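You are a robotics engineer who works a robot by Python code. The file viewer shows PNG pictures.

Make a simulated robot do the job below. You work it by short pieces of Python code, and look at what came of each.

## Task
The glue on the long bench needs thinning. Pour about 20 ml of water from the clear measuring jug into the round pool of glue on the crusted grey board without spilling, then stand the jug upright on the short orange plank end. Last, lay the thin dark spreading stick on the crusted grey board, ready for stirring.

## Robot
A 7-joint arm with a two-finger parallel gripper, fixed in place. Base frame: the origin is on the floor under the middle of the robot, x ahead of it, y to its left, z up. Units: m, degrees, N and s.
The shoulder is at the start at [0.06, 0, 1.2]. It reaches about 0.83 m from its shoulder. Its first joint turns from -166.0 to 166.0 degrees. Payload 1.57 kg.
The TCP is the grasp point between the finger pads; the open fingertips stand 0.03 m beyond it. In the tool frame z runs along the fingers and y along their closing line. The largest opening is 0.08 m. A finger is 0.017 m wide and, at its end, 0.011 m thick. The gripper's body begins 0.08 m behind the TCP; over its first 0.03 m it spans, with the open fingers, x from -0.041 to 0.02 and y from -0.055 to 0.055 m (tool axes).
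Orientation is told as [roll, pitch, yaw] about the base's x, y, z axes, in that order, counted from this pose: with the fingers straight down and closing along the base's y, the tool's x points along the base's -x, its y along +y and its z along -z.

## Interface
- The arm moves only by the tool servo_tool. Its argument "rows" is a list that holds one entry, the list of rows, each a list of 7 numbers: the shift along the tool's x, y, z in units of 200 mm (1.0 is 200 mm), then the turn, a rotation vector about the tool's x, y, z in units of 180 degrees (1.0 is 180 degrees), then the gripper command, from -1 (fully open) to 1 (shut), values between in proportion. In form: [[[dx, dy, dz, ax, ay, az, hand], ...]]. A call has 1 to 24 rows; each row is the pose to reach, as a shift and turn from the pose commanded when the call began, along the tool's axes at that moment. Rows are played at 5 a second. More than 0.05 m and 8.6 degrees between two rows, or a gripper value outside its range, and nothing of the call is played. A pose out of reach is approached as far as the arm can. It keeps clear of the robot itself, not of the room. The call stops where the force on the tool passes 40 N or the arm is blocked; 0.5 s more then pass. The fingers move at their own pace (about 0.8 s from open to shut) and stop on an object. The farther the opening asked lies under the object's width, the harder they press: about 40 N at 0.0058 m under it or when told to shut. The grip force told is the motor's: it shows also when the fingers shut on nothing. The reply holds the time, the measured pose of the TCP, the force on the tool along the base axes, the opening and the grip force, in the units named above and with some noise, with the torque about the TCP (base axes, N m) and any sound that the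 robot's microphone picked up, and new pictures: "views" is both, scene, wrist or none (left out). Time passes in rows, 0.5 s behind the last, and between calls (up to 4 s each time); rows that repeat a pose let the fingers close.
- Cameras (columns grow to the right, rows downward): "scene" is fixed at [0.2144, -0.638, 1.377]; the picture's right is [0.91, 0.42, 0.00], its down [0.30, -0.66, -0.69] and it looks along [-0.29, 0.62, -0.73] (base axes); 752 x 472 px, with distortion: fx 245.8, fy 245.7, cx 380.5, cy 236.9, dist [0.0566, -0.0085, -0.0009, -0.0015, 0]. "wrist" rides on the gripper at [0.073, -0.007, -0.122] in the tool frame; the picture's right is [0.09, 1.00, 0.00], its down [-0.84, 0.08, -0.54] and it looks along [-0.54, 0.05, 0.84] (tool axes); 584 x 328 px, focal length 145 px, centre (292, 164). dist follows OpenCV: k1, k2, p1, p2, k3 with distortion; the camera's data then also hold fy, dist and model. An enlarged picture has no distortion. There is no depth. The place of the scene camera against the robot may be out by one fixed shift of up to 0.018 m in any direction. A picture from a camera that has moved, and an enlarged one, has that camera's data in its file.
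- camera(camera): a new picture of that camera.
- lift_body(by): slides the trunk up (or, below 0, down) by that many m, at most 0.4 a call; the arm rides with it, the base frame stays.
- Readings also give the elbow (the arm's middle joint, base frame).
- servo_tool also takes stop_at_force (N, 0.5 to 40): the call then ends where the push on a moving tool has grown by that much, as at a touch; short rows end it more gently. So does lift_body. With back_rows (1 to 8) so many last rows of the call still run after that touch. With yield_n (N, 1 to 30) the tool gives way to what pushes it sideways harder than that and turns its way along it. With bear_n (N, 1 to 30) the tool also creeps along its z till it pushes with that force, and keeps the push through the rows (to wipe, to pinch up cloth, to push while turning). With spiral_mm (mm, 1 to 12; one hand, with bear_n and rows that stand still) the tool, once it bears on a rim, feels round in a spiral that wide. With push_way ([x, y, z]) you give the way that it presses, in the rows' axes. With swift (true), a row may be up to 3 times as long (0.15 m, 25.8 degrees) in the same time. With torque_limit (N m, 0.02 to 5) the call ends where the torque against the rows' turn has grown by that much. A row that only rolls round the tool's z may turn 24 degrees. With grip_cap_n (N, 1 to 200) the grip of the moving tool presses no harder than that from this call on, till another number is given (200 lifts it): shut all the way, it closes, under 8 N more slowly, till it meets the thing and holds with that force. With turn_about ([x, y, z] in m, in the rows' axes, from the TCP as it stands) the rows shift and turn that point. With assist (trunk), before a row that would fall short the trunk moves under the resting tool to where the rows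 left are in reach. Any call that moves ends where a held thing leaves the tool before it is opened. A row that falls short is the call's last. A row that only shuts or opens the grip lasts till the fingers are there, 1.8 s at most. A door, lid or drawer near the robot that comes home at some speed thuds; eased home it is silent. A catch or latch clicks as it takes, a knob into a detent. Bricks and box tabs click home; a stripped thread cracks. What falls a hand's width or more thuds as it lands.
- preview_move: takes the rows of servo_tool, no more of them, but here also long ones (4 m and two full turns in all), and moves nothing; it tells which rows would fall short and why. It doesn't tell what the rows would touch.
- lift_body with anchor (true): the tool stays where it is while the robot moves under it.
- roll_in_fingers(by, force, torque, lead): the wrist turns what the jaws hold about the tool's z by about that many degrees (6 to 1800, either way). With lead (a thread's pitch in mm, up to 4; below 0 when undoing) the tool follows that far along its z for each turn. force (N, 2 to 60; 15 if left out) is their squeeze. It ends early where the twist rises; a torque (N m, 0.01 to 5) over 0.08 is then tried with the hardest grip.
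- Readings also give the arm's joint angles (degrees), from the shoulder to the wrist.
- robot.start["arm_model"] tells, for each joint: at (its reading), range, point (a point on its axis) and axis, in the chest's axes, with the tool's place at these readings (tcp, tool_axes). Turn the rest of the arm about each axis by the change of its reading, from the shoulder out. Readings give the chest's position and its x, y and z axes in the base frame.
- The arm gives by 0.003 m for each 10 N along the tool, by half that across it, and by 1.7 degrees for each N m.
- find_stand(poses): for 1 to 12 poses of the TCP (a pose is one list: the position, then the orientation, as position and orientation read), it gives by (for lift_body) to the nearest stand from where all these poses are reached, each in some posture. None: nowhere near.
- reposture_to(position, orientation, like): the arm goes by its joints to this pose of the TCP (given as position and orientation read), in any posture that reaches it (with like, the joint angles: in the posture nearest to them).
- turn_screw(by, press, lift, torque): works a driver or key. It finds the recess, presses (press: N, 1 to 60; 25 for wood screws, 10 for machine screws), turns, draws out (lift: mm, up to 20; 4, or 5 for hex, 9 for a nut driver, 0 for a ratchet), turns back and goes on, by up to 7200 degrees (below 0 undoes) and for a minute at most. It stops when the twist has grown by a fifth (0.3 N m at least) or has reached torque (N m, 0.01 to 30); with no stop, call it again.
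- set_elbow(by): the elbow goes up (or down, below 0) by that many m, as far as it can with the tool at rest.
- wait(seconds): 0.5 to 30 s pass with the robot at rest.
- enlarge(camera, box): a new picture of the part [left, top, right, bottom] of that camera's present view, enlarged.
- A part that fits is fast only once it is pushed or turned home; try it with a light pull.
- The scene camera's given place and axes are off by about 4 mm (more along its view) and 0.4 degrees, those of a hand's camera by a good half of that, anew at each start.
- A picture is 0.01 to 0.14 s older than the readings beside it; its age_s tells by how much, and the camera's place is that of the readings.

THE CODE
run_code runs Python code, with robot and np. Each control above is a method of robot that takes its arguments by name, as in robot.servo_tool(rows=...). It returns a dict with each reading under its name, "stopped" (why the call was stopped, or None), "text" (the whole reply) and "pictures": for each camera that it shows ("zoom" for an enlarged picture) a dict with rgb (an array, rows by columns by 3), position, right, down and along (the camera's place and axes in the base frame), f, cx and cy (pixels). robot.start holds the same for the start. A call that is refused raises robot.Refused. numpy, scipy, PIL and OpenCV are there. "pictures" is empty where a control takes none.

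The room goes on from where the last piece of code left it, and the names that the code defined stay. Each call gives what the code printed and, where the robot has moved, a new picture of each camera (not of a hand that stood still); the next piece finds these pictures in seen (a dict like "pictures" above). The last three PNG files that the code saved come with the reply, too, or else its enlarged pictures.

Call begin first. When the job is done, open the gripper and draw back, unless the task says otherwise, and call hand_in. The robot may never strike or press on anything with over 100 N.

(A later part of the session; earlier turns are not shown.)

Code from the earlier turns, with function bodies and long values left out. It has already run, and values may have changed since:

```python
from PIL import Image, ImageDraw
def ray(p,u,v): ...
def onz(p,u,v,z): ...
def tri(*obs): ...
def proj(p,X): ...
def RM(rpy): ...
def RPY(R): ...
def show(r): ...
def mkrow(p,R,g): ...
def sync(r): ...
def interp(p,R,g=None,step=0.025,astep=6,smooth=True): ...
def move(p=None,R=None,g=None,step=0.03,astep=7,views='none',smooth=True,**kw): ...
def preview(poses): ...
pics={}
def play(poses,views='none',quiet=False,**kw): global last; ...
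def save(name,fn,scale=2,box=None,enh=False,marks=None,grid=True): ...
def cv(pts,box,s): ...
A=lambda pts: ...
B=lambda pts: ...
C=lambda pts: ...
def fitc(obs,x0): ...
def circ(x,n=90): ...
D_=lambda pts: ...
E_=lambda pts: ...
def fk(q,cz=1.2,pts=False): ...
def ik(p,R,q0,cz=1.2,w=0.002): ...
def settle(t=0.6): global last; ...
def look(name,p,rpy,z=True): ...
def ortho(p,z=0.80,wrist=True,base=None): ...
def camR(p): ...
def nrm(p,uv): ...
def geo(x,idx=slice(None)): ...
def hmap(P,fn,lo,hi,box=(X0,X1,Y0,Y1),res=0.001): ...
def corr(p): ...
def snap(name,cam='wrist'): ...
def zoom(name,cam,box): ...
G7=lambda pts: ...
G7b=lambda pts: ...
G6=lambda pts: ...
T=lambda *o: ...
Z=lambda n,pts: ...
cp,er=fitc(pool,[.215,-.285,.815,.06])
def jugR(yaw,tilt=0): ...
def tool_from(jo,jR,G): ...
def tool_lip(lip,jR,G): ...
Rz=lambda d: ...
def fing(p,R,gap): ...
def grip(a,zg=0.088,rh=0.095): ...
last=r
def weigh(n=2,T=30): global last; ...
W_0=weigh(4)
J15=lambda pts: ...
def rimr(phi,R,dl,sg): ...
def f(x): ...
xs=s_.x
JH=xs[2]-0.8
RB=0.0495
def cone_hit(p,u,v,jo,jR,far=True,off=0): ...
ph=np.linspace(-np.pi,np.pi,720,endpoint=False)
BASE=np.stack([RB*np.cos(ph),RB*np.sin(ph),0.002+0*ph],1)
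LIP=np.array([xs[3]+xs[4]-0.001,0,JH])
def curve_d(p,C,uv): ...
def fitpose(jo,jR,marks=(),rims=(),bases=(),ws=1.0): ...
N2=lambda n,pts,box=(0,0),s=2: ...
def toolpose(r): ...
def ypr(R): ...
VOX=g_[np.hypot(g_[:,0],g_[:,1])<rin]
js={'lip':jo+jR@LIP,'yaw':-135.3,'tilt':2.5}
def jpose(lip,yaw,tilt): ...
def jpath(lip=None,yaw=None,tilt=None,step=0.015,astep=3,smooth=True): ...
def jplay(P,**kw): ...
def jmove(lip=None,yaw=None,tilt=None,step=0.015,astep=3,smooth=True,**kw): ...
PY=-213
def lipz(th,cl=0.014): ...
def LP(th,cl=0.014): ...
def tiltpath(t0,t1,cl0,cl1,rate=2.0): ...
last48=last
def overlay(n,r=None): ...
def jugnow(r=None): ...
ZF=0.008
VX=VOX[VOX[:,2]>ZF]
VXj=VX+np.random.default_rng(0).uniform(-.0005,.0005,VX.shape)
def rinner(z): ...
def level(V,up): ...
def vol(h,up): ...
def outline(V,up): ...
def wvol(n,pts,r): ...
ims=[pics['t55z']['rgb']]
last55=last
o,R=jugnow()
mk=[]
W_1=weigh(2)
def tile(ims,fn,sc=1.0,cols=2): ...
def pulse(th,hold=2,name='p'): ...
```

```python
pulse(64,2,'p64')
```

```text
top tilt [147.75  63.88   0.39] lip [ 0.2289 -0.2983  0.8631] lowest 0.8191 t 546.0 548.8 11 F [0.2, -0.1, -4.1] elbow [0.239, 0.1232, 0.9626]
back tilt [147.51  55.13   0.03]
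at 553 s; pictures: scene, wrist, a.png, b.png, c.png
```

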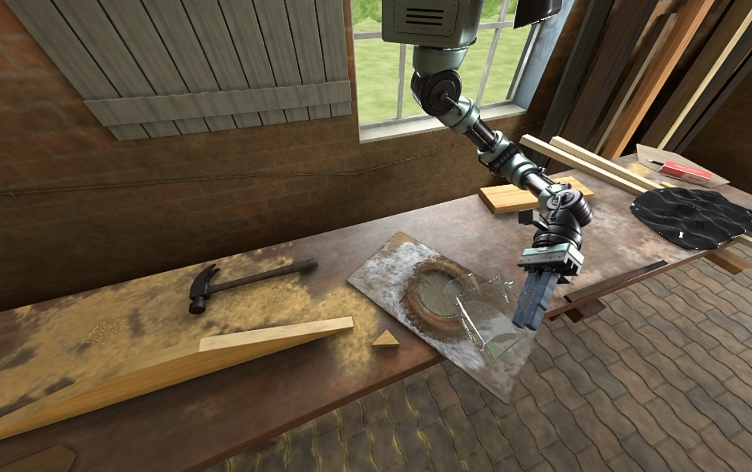

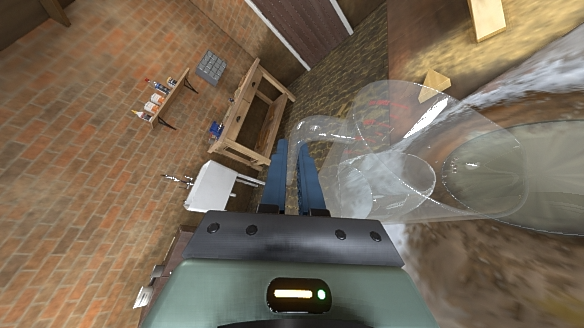

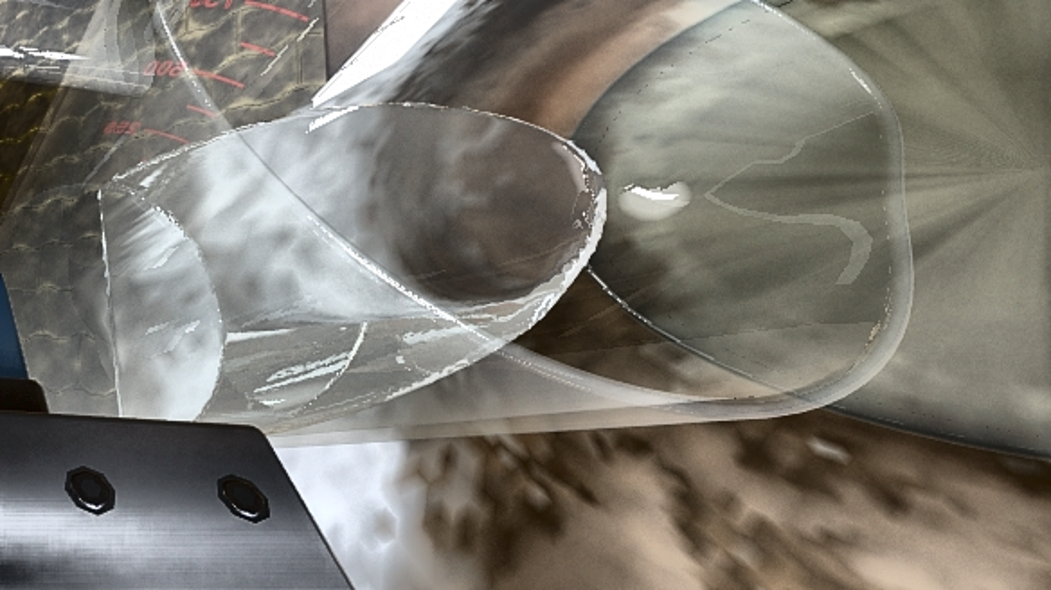

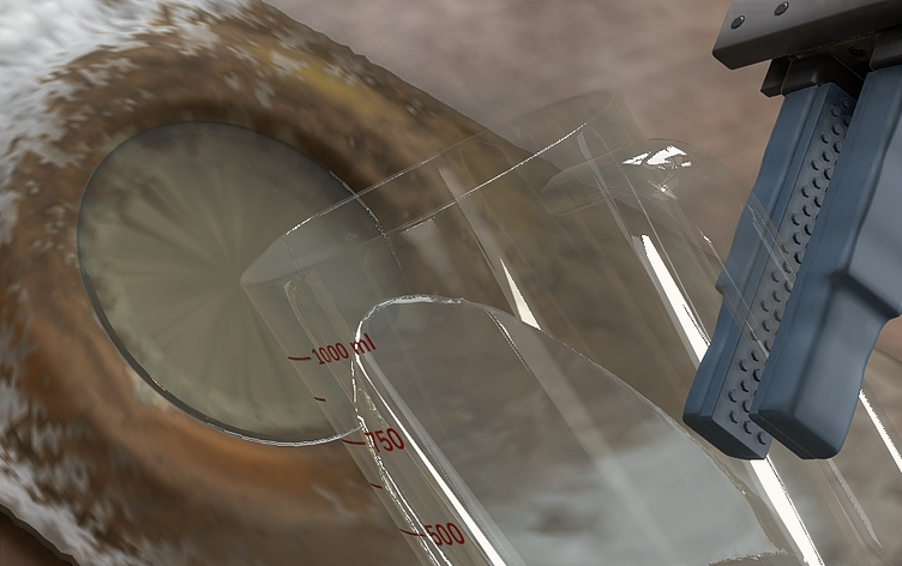

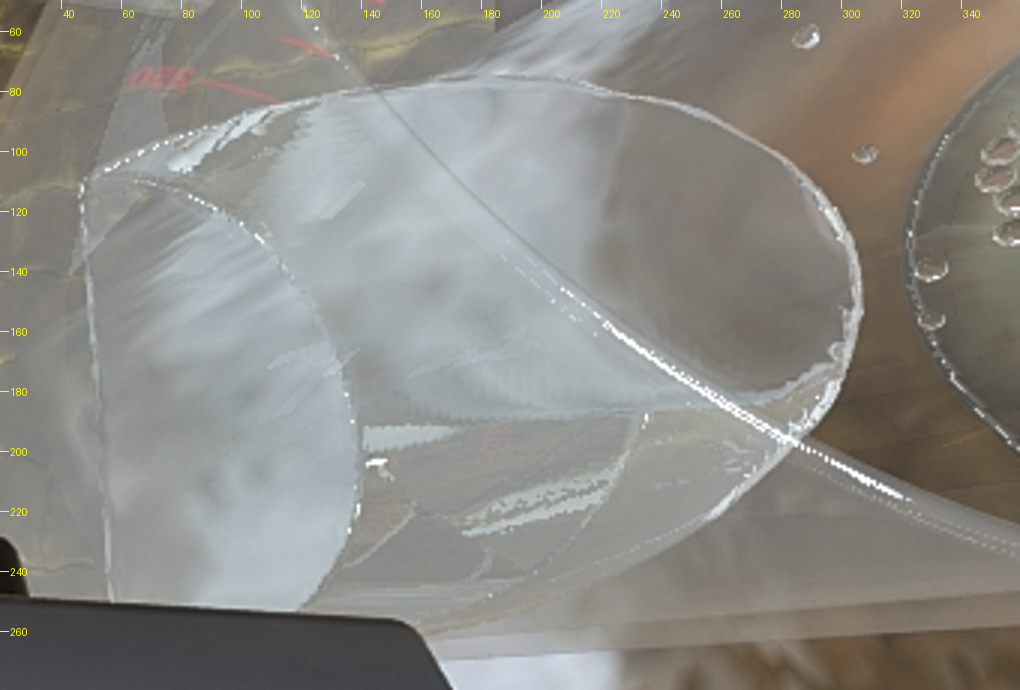

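```python
zoom('sx','scene',[420,255,520,335]);save('sx','a.png',1.5,grid=False);save('p64r','b.png',2,grid=False)
```

```text
at 553 s; pictures: a.png, b.png
```

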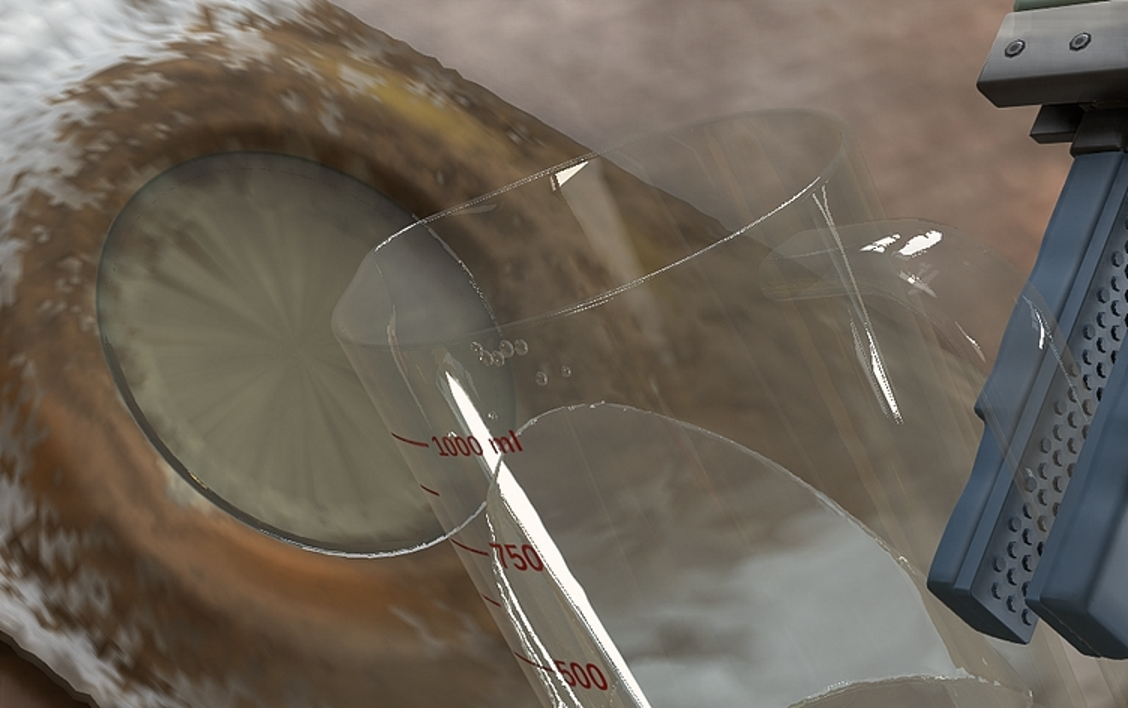

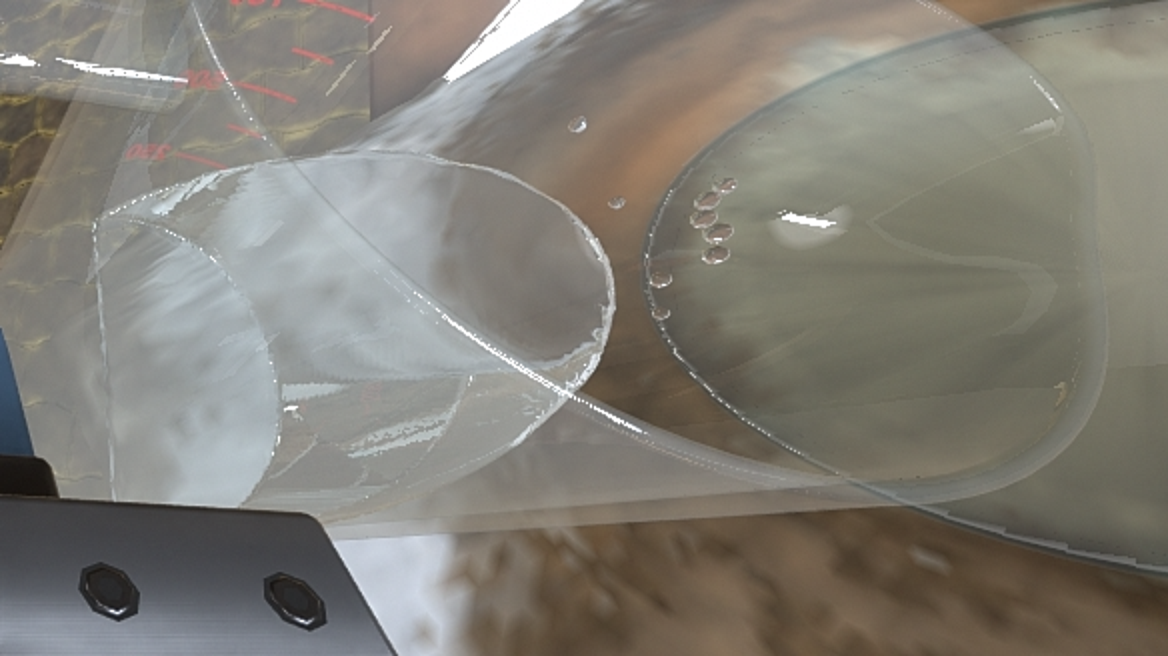

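```python
pulse(65.6,2,'p65')
```

```text
top tilt [147.58  65.8    0.28] lip [ 0.2296 -0.2992  0.8587] lowest 0.8195 t 556.5 559.8 14 F [0.4, -0.2, -4.0] elbow [0.2319, 0.1242, 0.9612]
back tilt [147.41  55.35  -0.04]
at 564 s; pictures: scene, wrist, a.png, b.png, c.png
```

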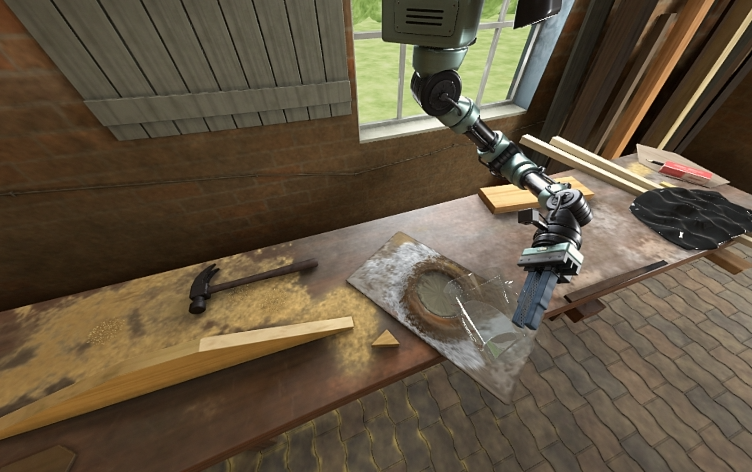

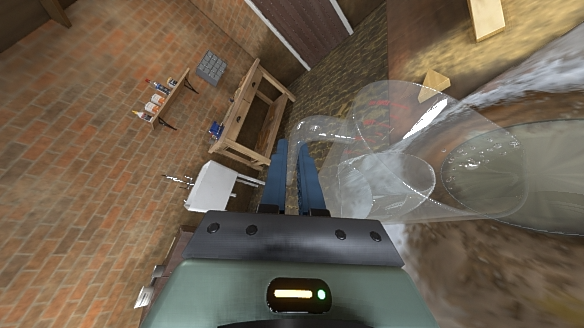

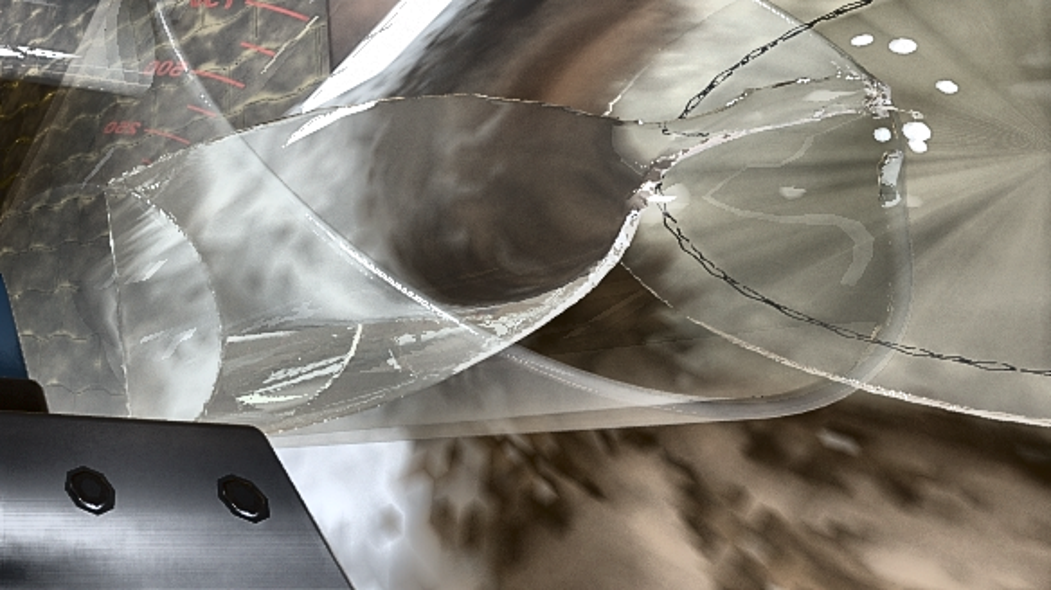

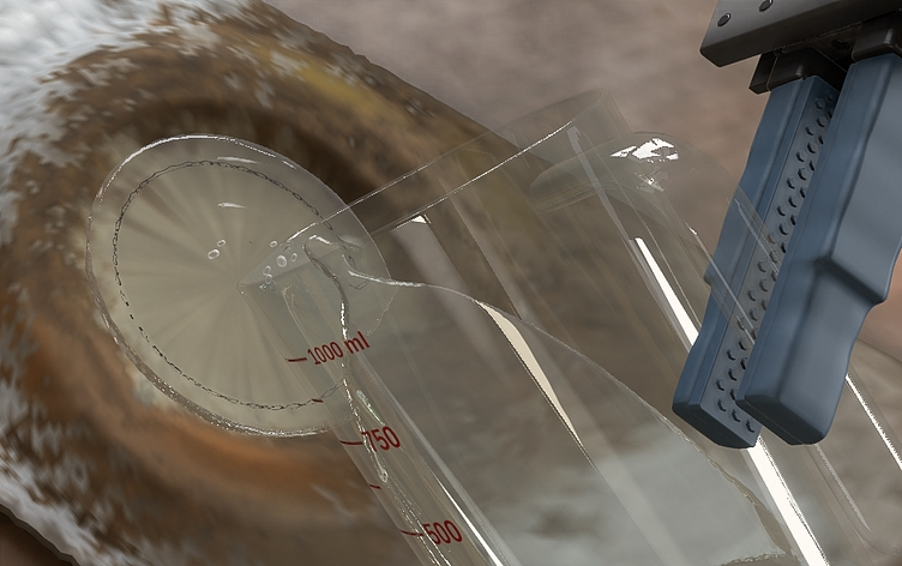

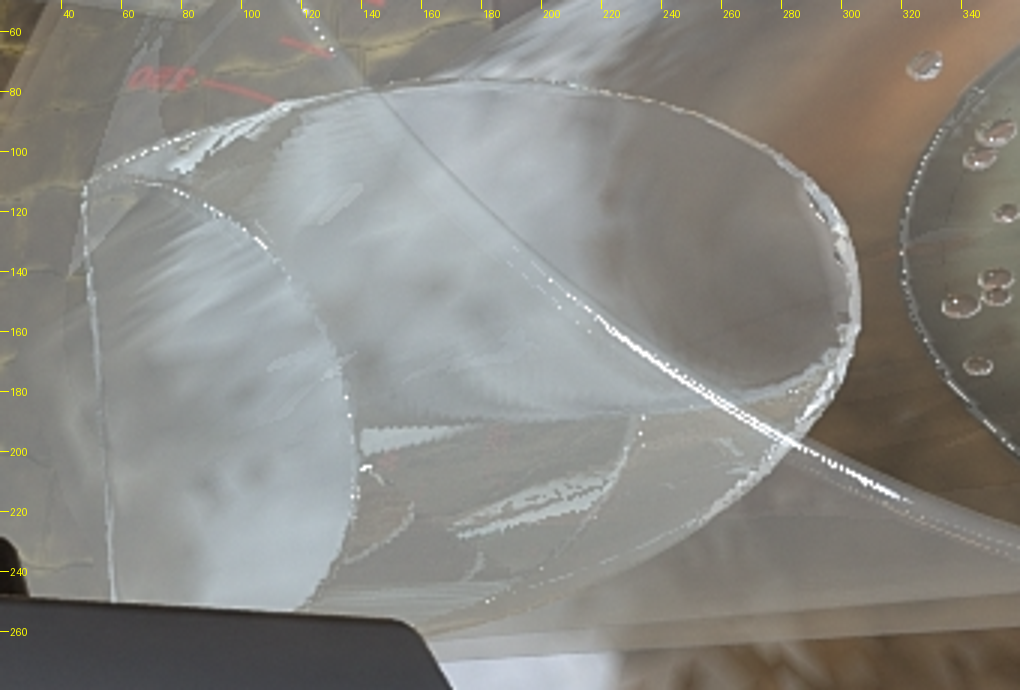

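```python
W_2=weigh(3)
print('base',np.r_[W_0,W_1].mean(),'poured ml',(np.r_[W_0,W_1].mean()-W_2.mean())/9.81*1000)
zoom('spool1','scene',[400,255,480,330]);zoom('p65r2','wrist',[320,130,540,240])
```

```text
weights [-3.45 -3.48 -3.5 ] mean [ 0.0233 -0.0067 -3.4767]
base 3.5433333333333334 poured ml 6.795786612300394
at 654 s; pictures: scene, wrist, 197_zoom.png, 198_zoom.png
```

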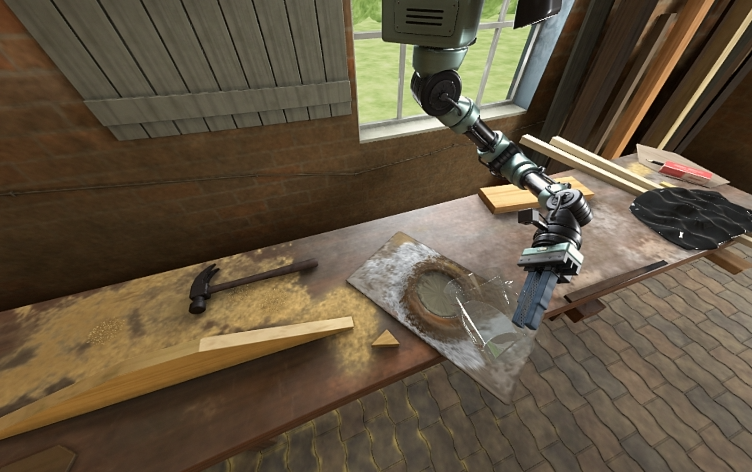

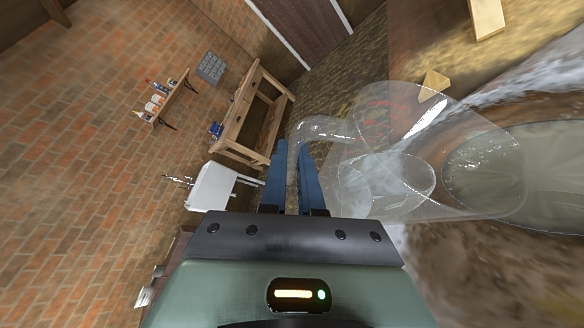

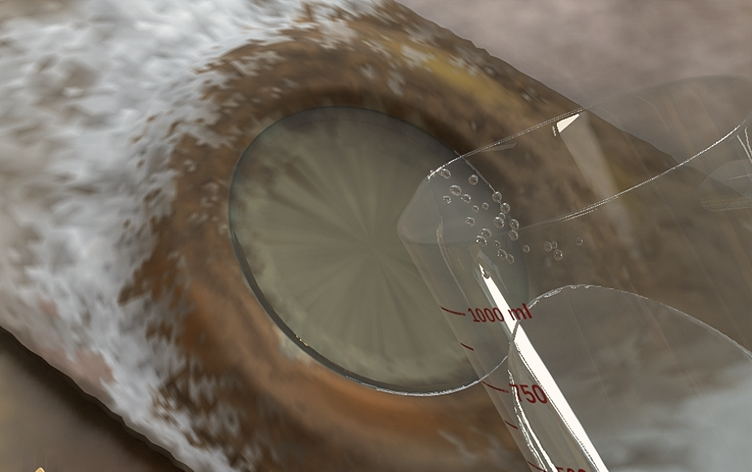

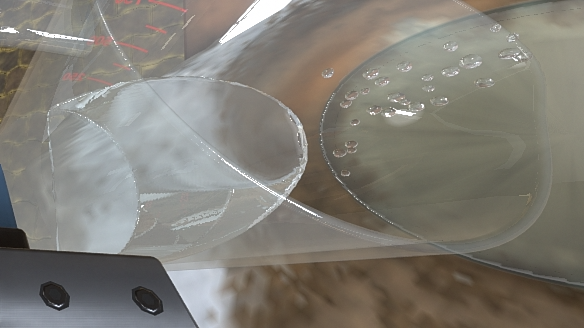

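```python
from scipy.ndimage import map_coordinates,gaussian_filter
def gray(n): return np.array(pics[n]['rgb']).astype(float).mean(2)
def pool_shift(n,ref='spool0'):
    c=np.array([378,250.]);out=[]
    A_,B_=gaussian_filter(gray(ref),.7),gaussian_filter(gray(n),.7)
    E=proj(pics[ref],circ(cp,360))
    for a in range(0,360,20):
        P=E[(np.arange(a,a+20))%360];N=(P-c)/np.linalg.norm(P-c,axis=1)[:,None]
        s=np.arange(-14,14,.1)
        pa=np.array([map_coordinates(A_,[(p[1]+s*m[1]),(p[0]+s*m[0])],order=1) for p,m in zip(P,N)])
        pb=np.array([map_coordinates(B_,[(p[1]+s*m[1]),(p[0]+s*m[0])],order=1) for p,m in zip(P,N)])
        ga,gb=np.gradient(pa,axis=1),np.gradient(pb,axis=1)
        cc=[(ga[:,60:-60]*gb[:,60+k:gb.shape[1]-60+k]).sum() for k in range(-59,60)]
        out.append((a,round((np.argmax(cc)-59)*.1,1)))
    return out
print(pool_shift('spool1'))
a=pics['spool0']['rgb'].astype(float);b=pics['spool1']['rgb'].astype(float)
Image.fromarray(np.clip(128+(a-b)*5,0,255).astype(np.uint8)).save('a.png')
ns=['t55z2','p60r','p62r','p64r','p65r','p65r2']
tile([pics[n]['rgb'][65:255,30:330] for n in ns],'b.png',2,2)
print(ypr(jugnow()[1]))
```

```text
[(0, np.float64(0.9)), (20, np.float64(0.0)), (40, np.float64(1.2)), (60, np.float64(1.0)), (80, np.float64(1.1)), (100, np.float64(0.0)), (120, np.float64(0.0)), (140, np.float64(0.1)), (160, np.float64(1.1)), (180, np.float64(0.9)), (200, np.float64(0.0)), (220, np.float64(0.0)), (240, np.float64(-0.1)), (260, np.float64(-1.3)), (280, np.float64(0.1)), (300, np.float64(0.9)), (320, np.float64(0.8)), (340, np.float64(-3.9))]
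[147.5136  55.347   -0.0368]
at 654 s; pictures: a.png, b.png
```

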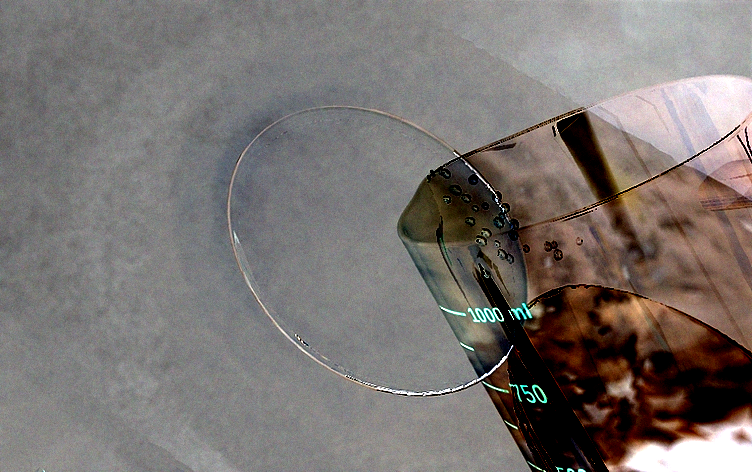

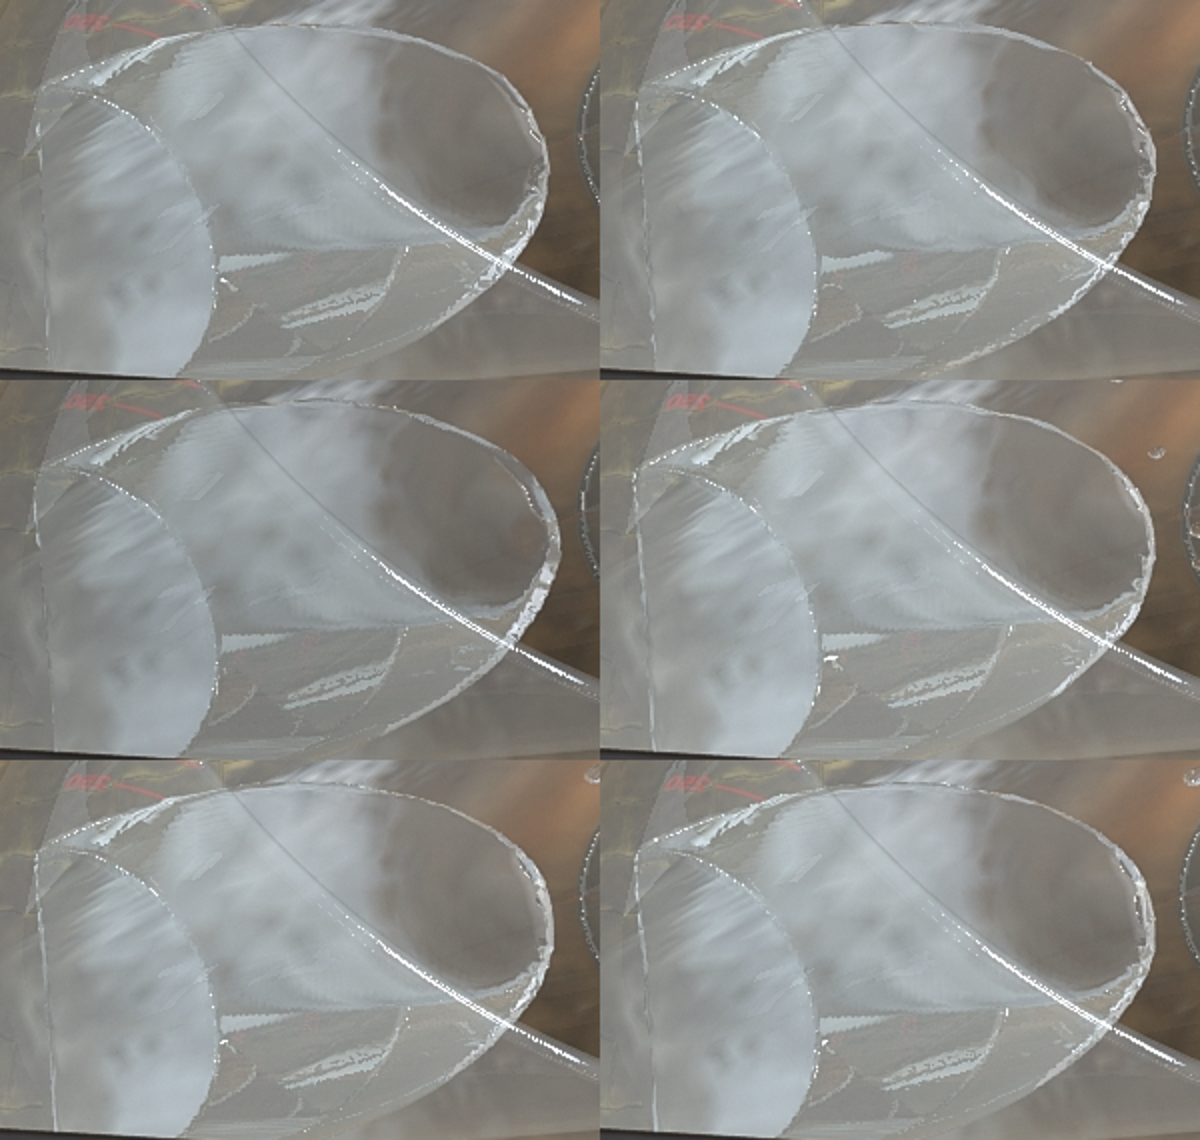

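```python
pulse(66.4,4,'p66')
W_3=weigh(2);WB=np.r_[W_0,W_1].mean()
print('poured ml',(WB-W_3.mean())/9.81*1000)
zoom('spool2','scene',[400,255,480,330]);print([(a,float(b)) for a,b in pool_shift('spool2')])
```

```text
top tilt [147.6   66.72   0.3 ] lip [ 0.2308 -0.2984  0.8555] lowest 0.8185 t 658.4 661.8 15 F [0.1, 1.1, -2.9] elbow [0.2317, 0.1249, 0.9565]
back tilt [147.23  55.     0.  ]
weights [-3.36 -3.39] mean [ 0.    -0.005 -3.375]
poured ml 17.159361196058455
[(0, 5.3), (20, 3.2), (40, 5.3), (60, 5.1), (80, 5.3), (100, -0.7), (120, 0.0), (140, 5.3), (160, 4.6), (180, 3.1), (200, 0.0), (220, 0.0), (240, 0.0), (260, 0.0), (280, 3.1), (300, 4.2), (320, 5.0), (340, 4.4)]
at 726 s; pictures: scene, wrist, a.png, b.png, c.png
```

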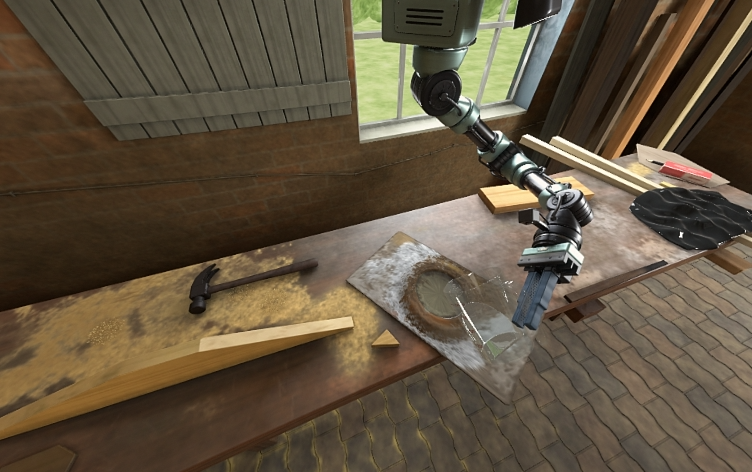

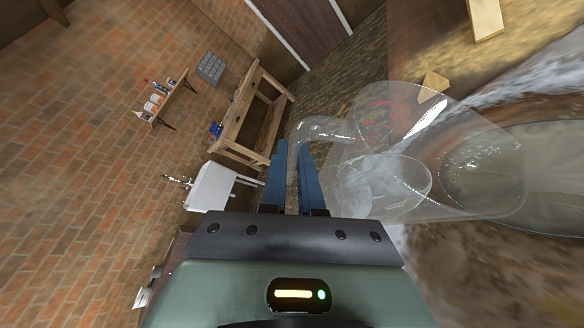

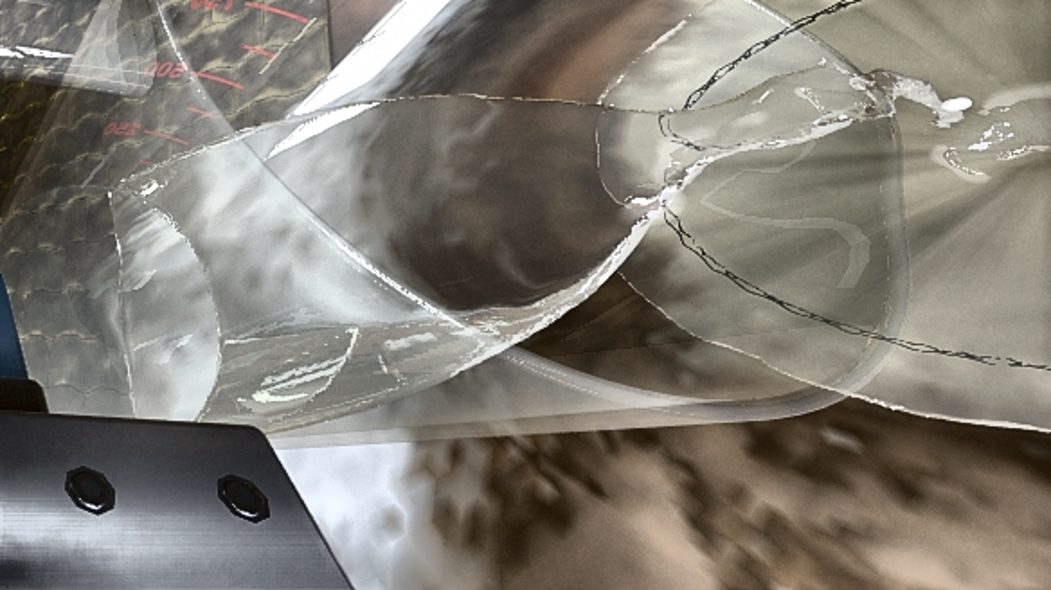

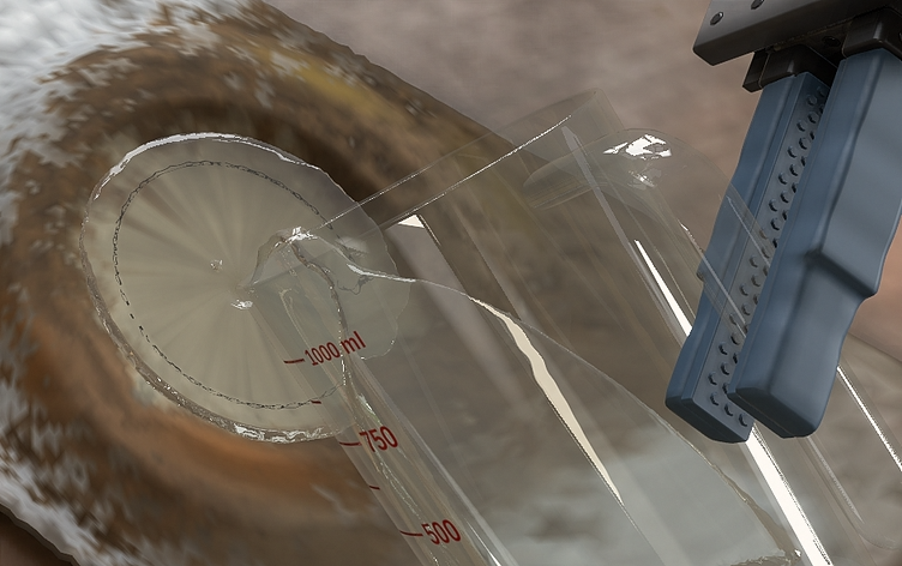

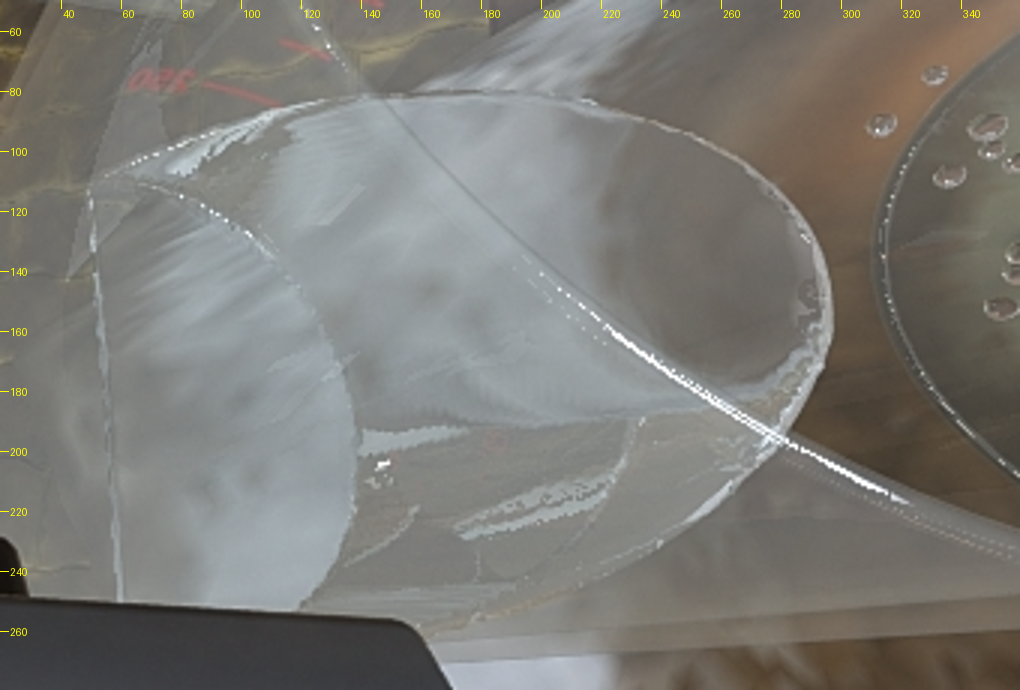

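```python
W_3=np.r_[W_3,weigh(5)]
print('poured ml',(WB-W_3.mean())/9.81*1000)
zoom('spool2b','scene',[400,255,480,330]);zoom('p66r2','wrist',[320,130,540,240]);print(ypr(jugnow()[1]))
save('spool0','a.png',3,(210,85,560,415));save('spool2b','b.png',3,(210,85,560,415))
a=pics['spool0']['rgb'].astype(float);b=pics['spool2b']['rgb'].astype(float)
save({'rgb':np.clip(128+(a-b)*5,0,255)},'c.png',3,(210,85,560,415))
```

```text
weights [-3.42 -3.37 -3.41 -3.38 -3.35] mean [-0.016 -0.002 -3.386]
poured ml 16.358429202465896
[147.2336  55.0048   0.0015]
at 876 s; pictures: scene, wrist, a.png, b.png, c.png
```

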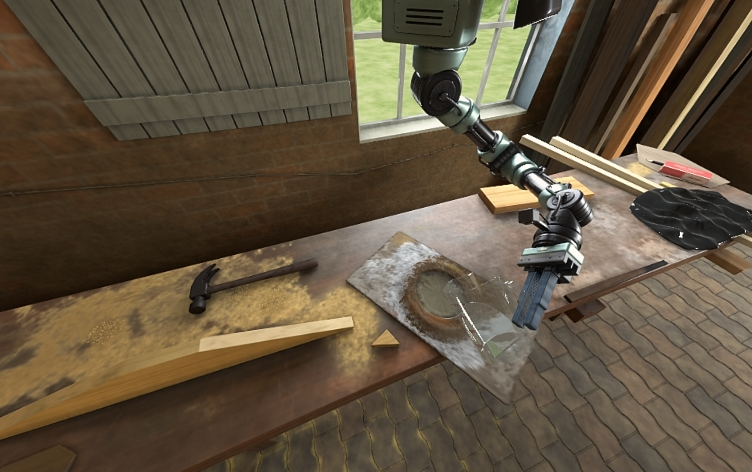

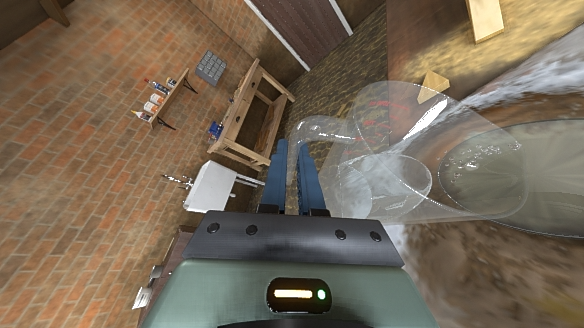

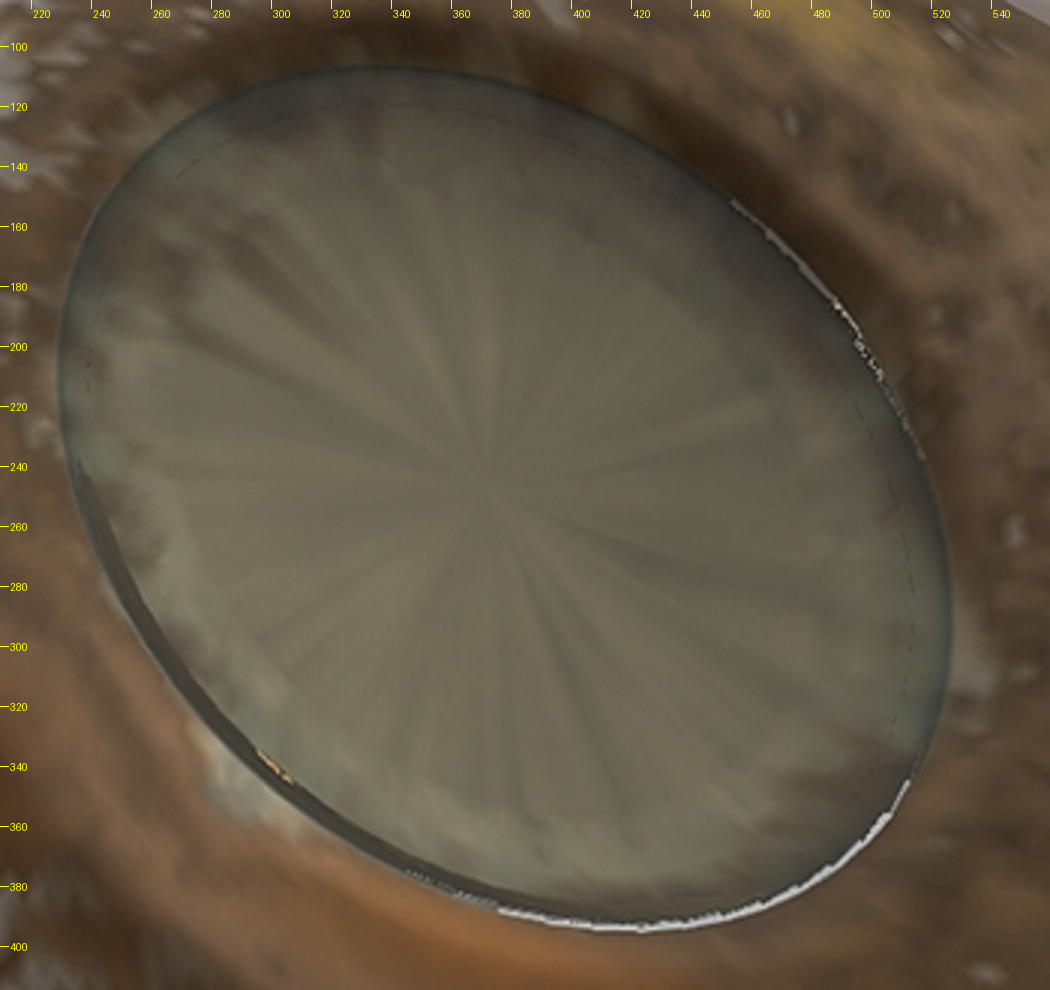

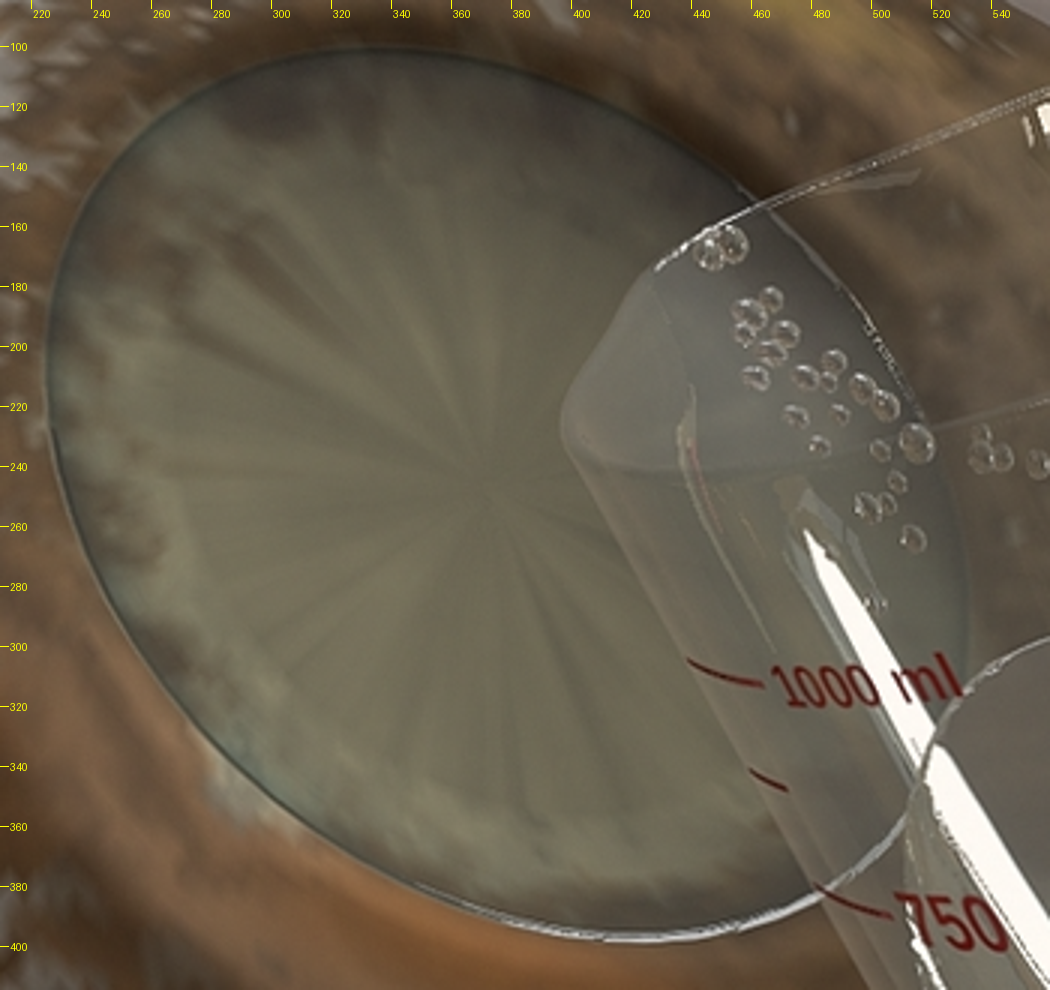

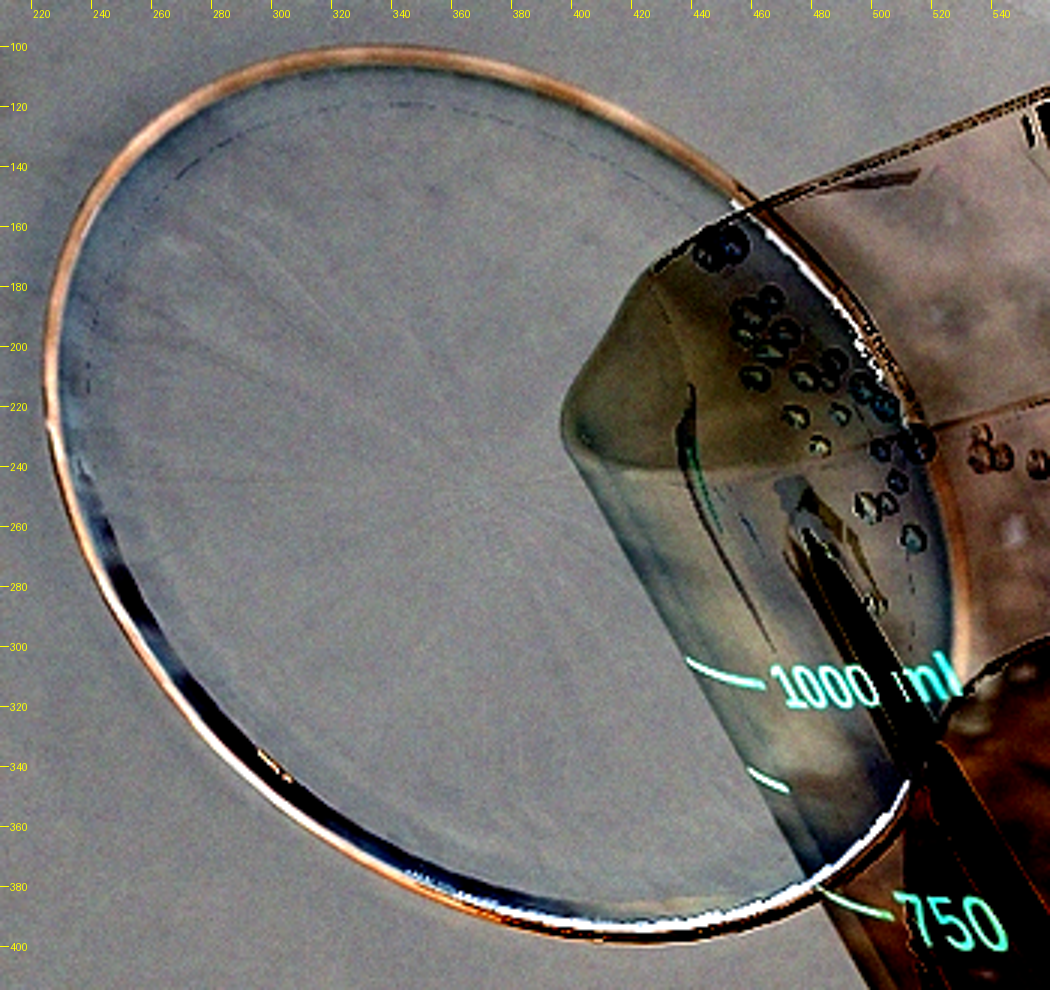

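```python
pulse(66.8,3,'p67')
W_4=weigh(3)
print('poured ml',(WB-W_4.mean())/9.81*1000)
zoom('spool3','scene',[400,255,480,330]);print([(a,float(b)) for a,b in pool_shift('spool3')])
save('spool3','b.png',3,(210,85,560,415))
```

```text
top tilt [147.38  67.11   0.01] lip [ 0.2303 -0.299   0.8548] lowest 0.8187 t 880.7 884.4 16 F [-0.3, 0.0, -3.1] elbow [0.2313, 0.1249, 0.9568]
back tilt [147.8   55.14   0.37]
weights [-3.35 -3.37 -3.26] mean [ 0.0067 -0.0067 -3.3267]
poured ml 22.086306489976227
[(0, 1.0), (20, -1.0), (40, 1.8), (60, -3.2), (80, 5.9), (100, 0.1), (120, 0.8), (140, 5.9), (160, 5.9), (180, 1.1), (200, 0.3), (220, 0.0), (240, 0.0), (260, 0.7), (280, 5.1), (300, 5.9), (320, 5.9), (340, 2.3)]
at 978 s; pictures: scene, wrist, a.png, c.png, b.png
```

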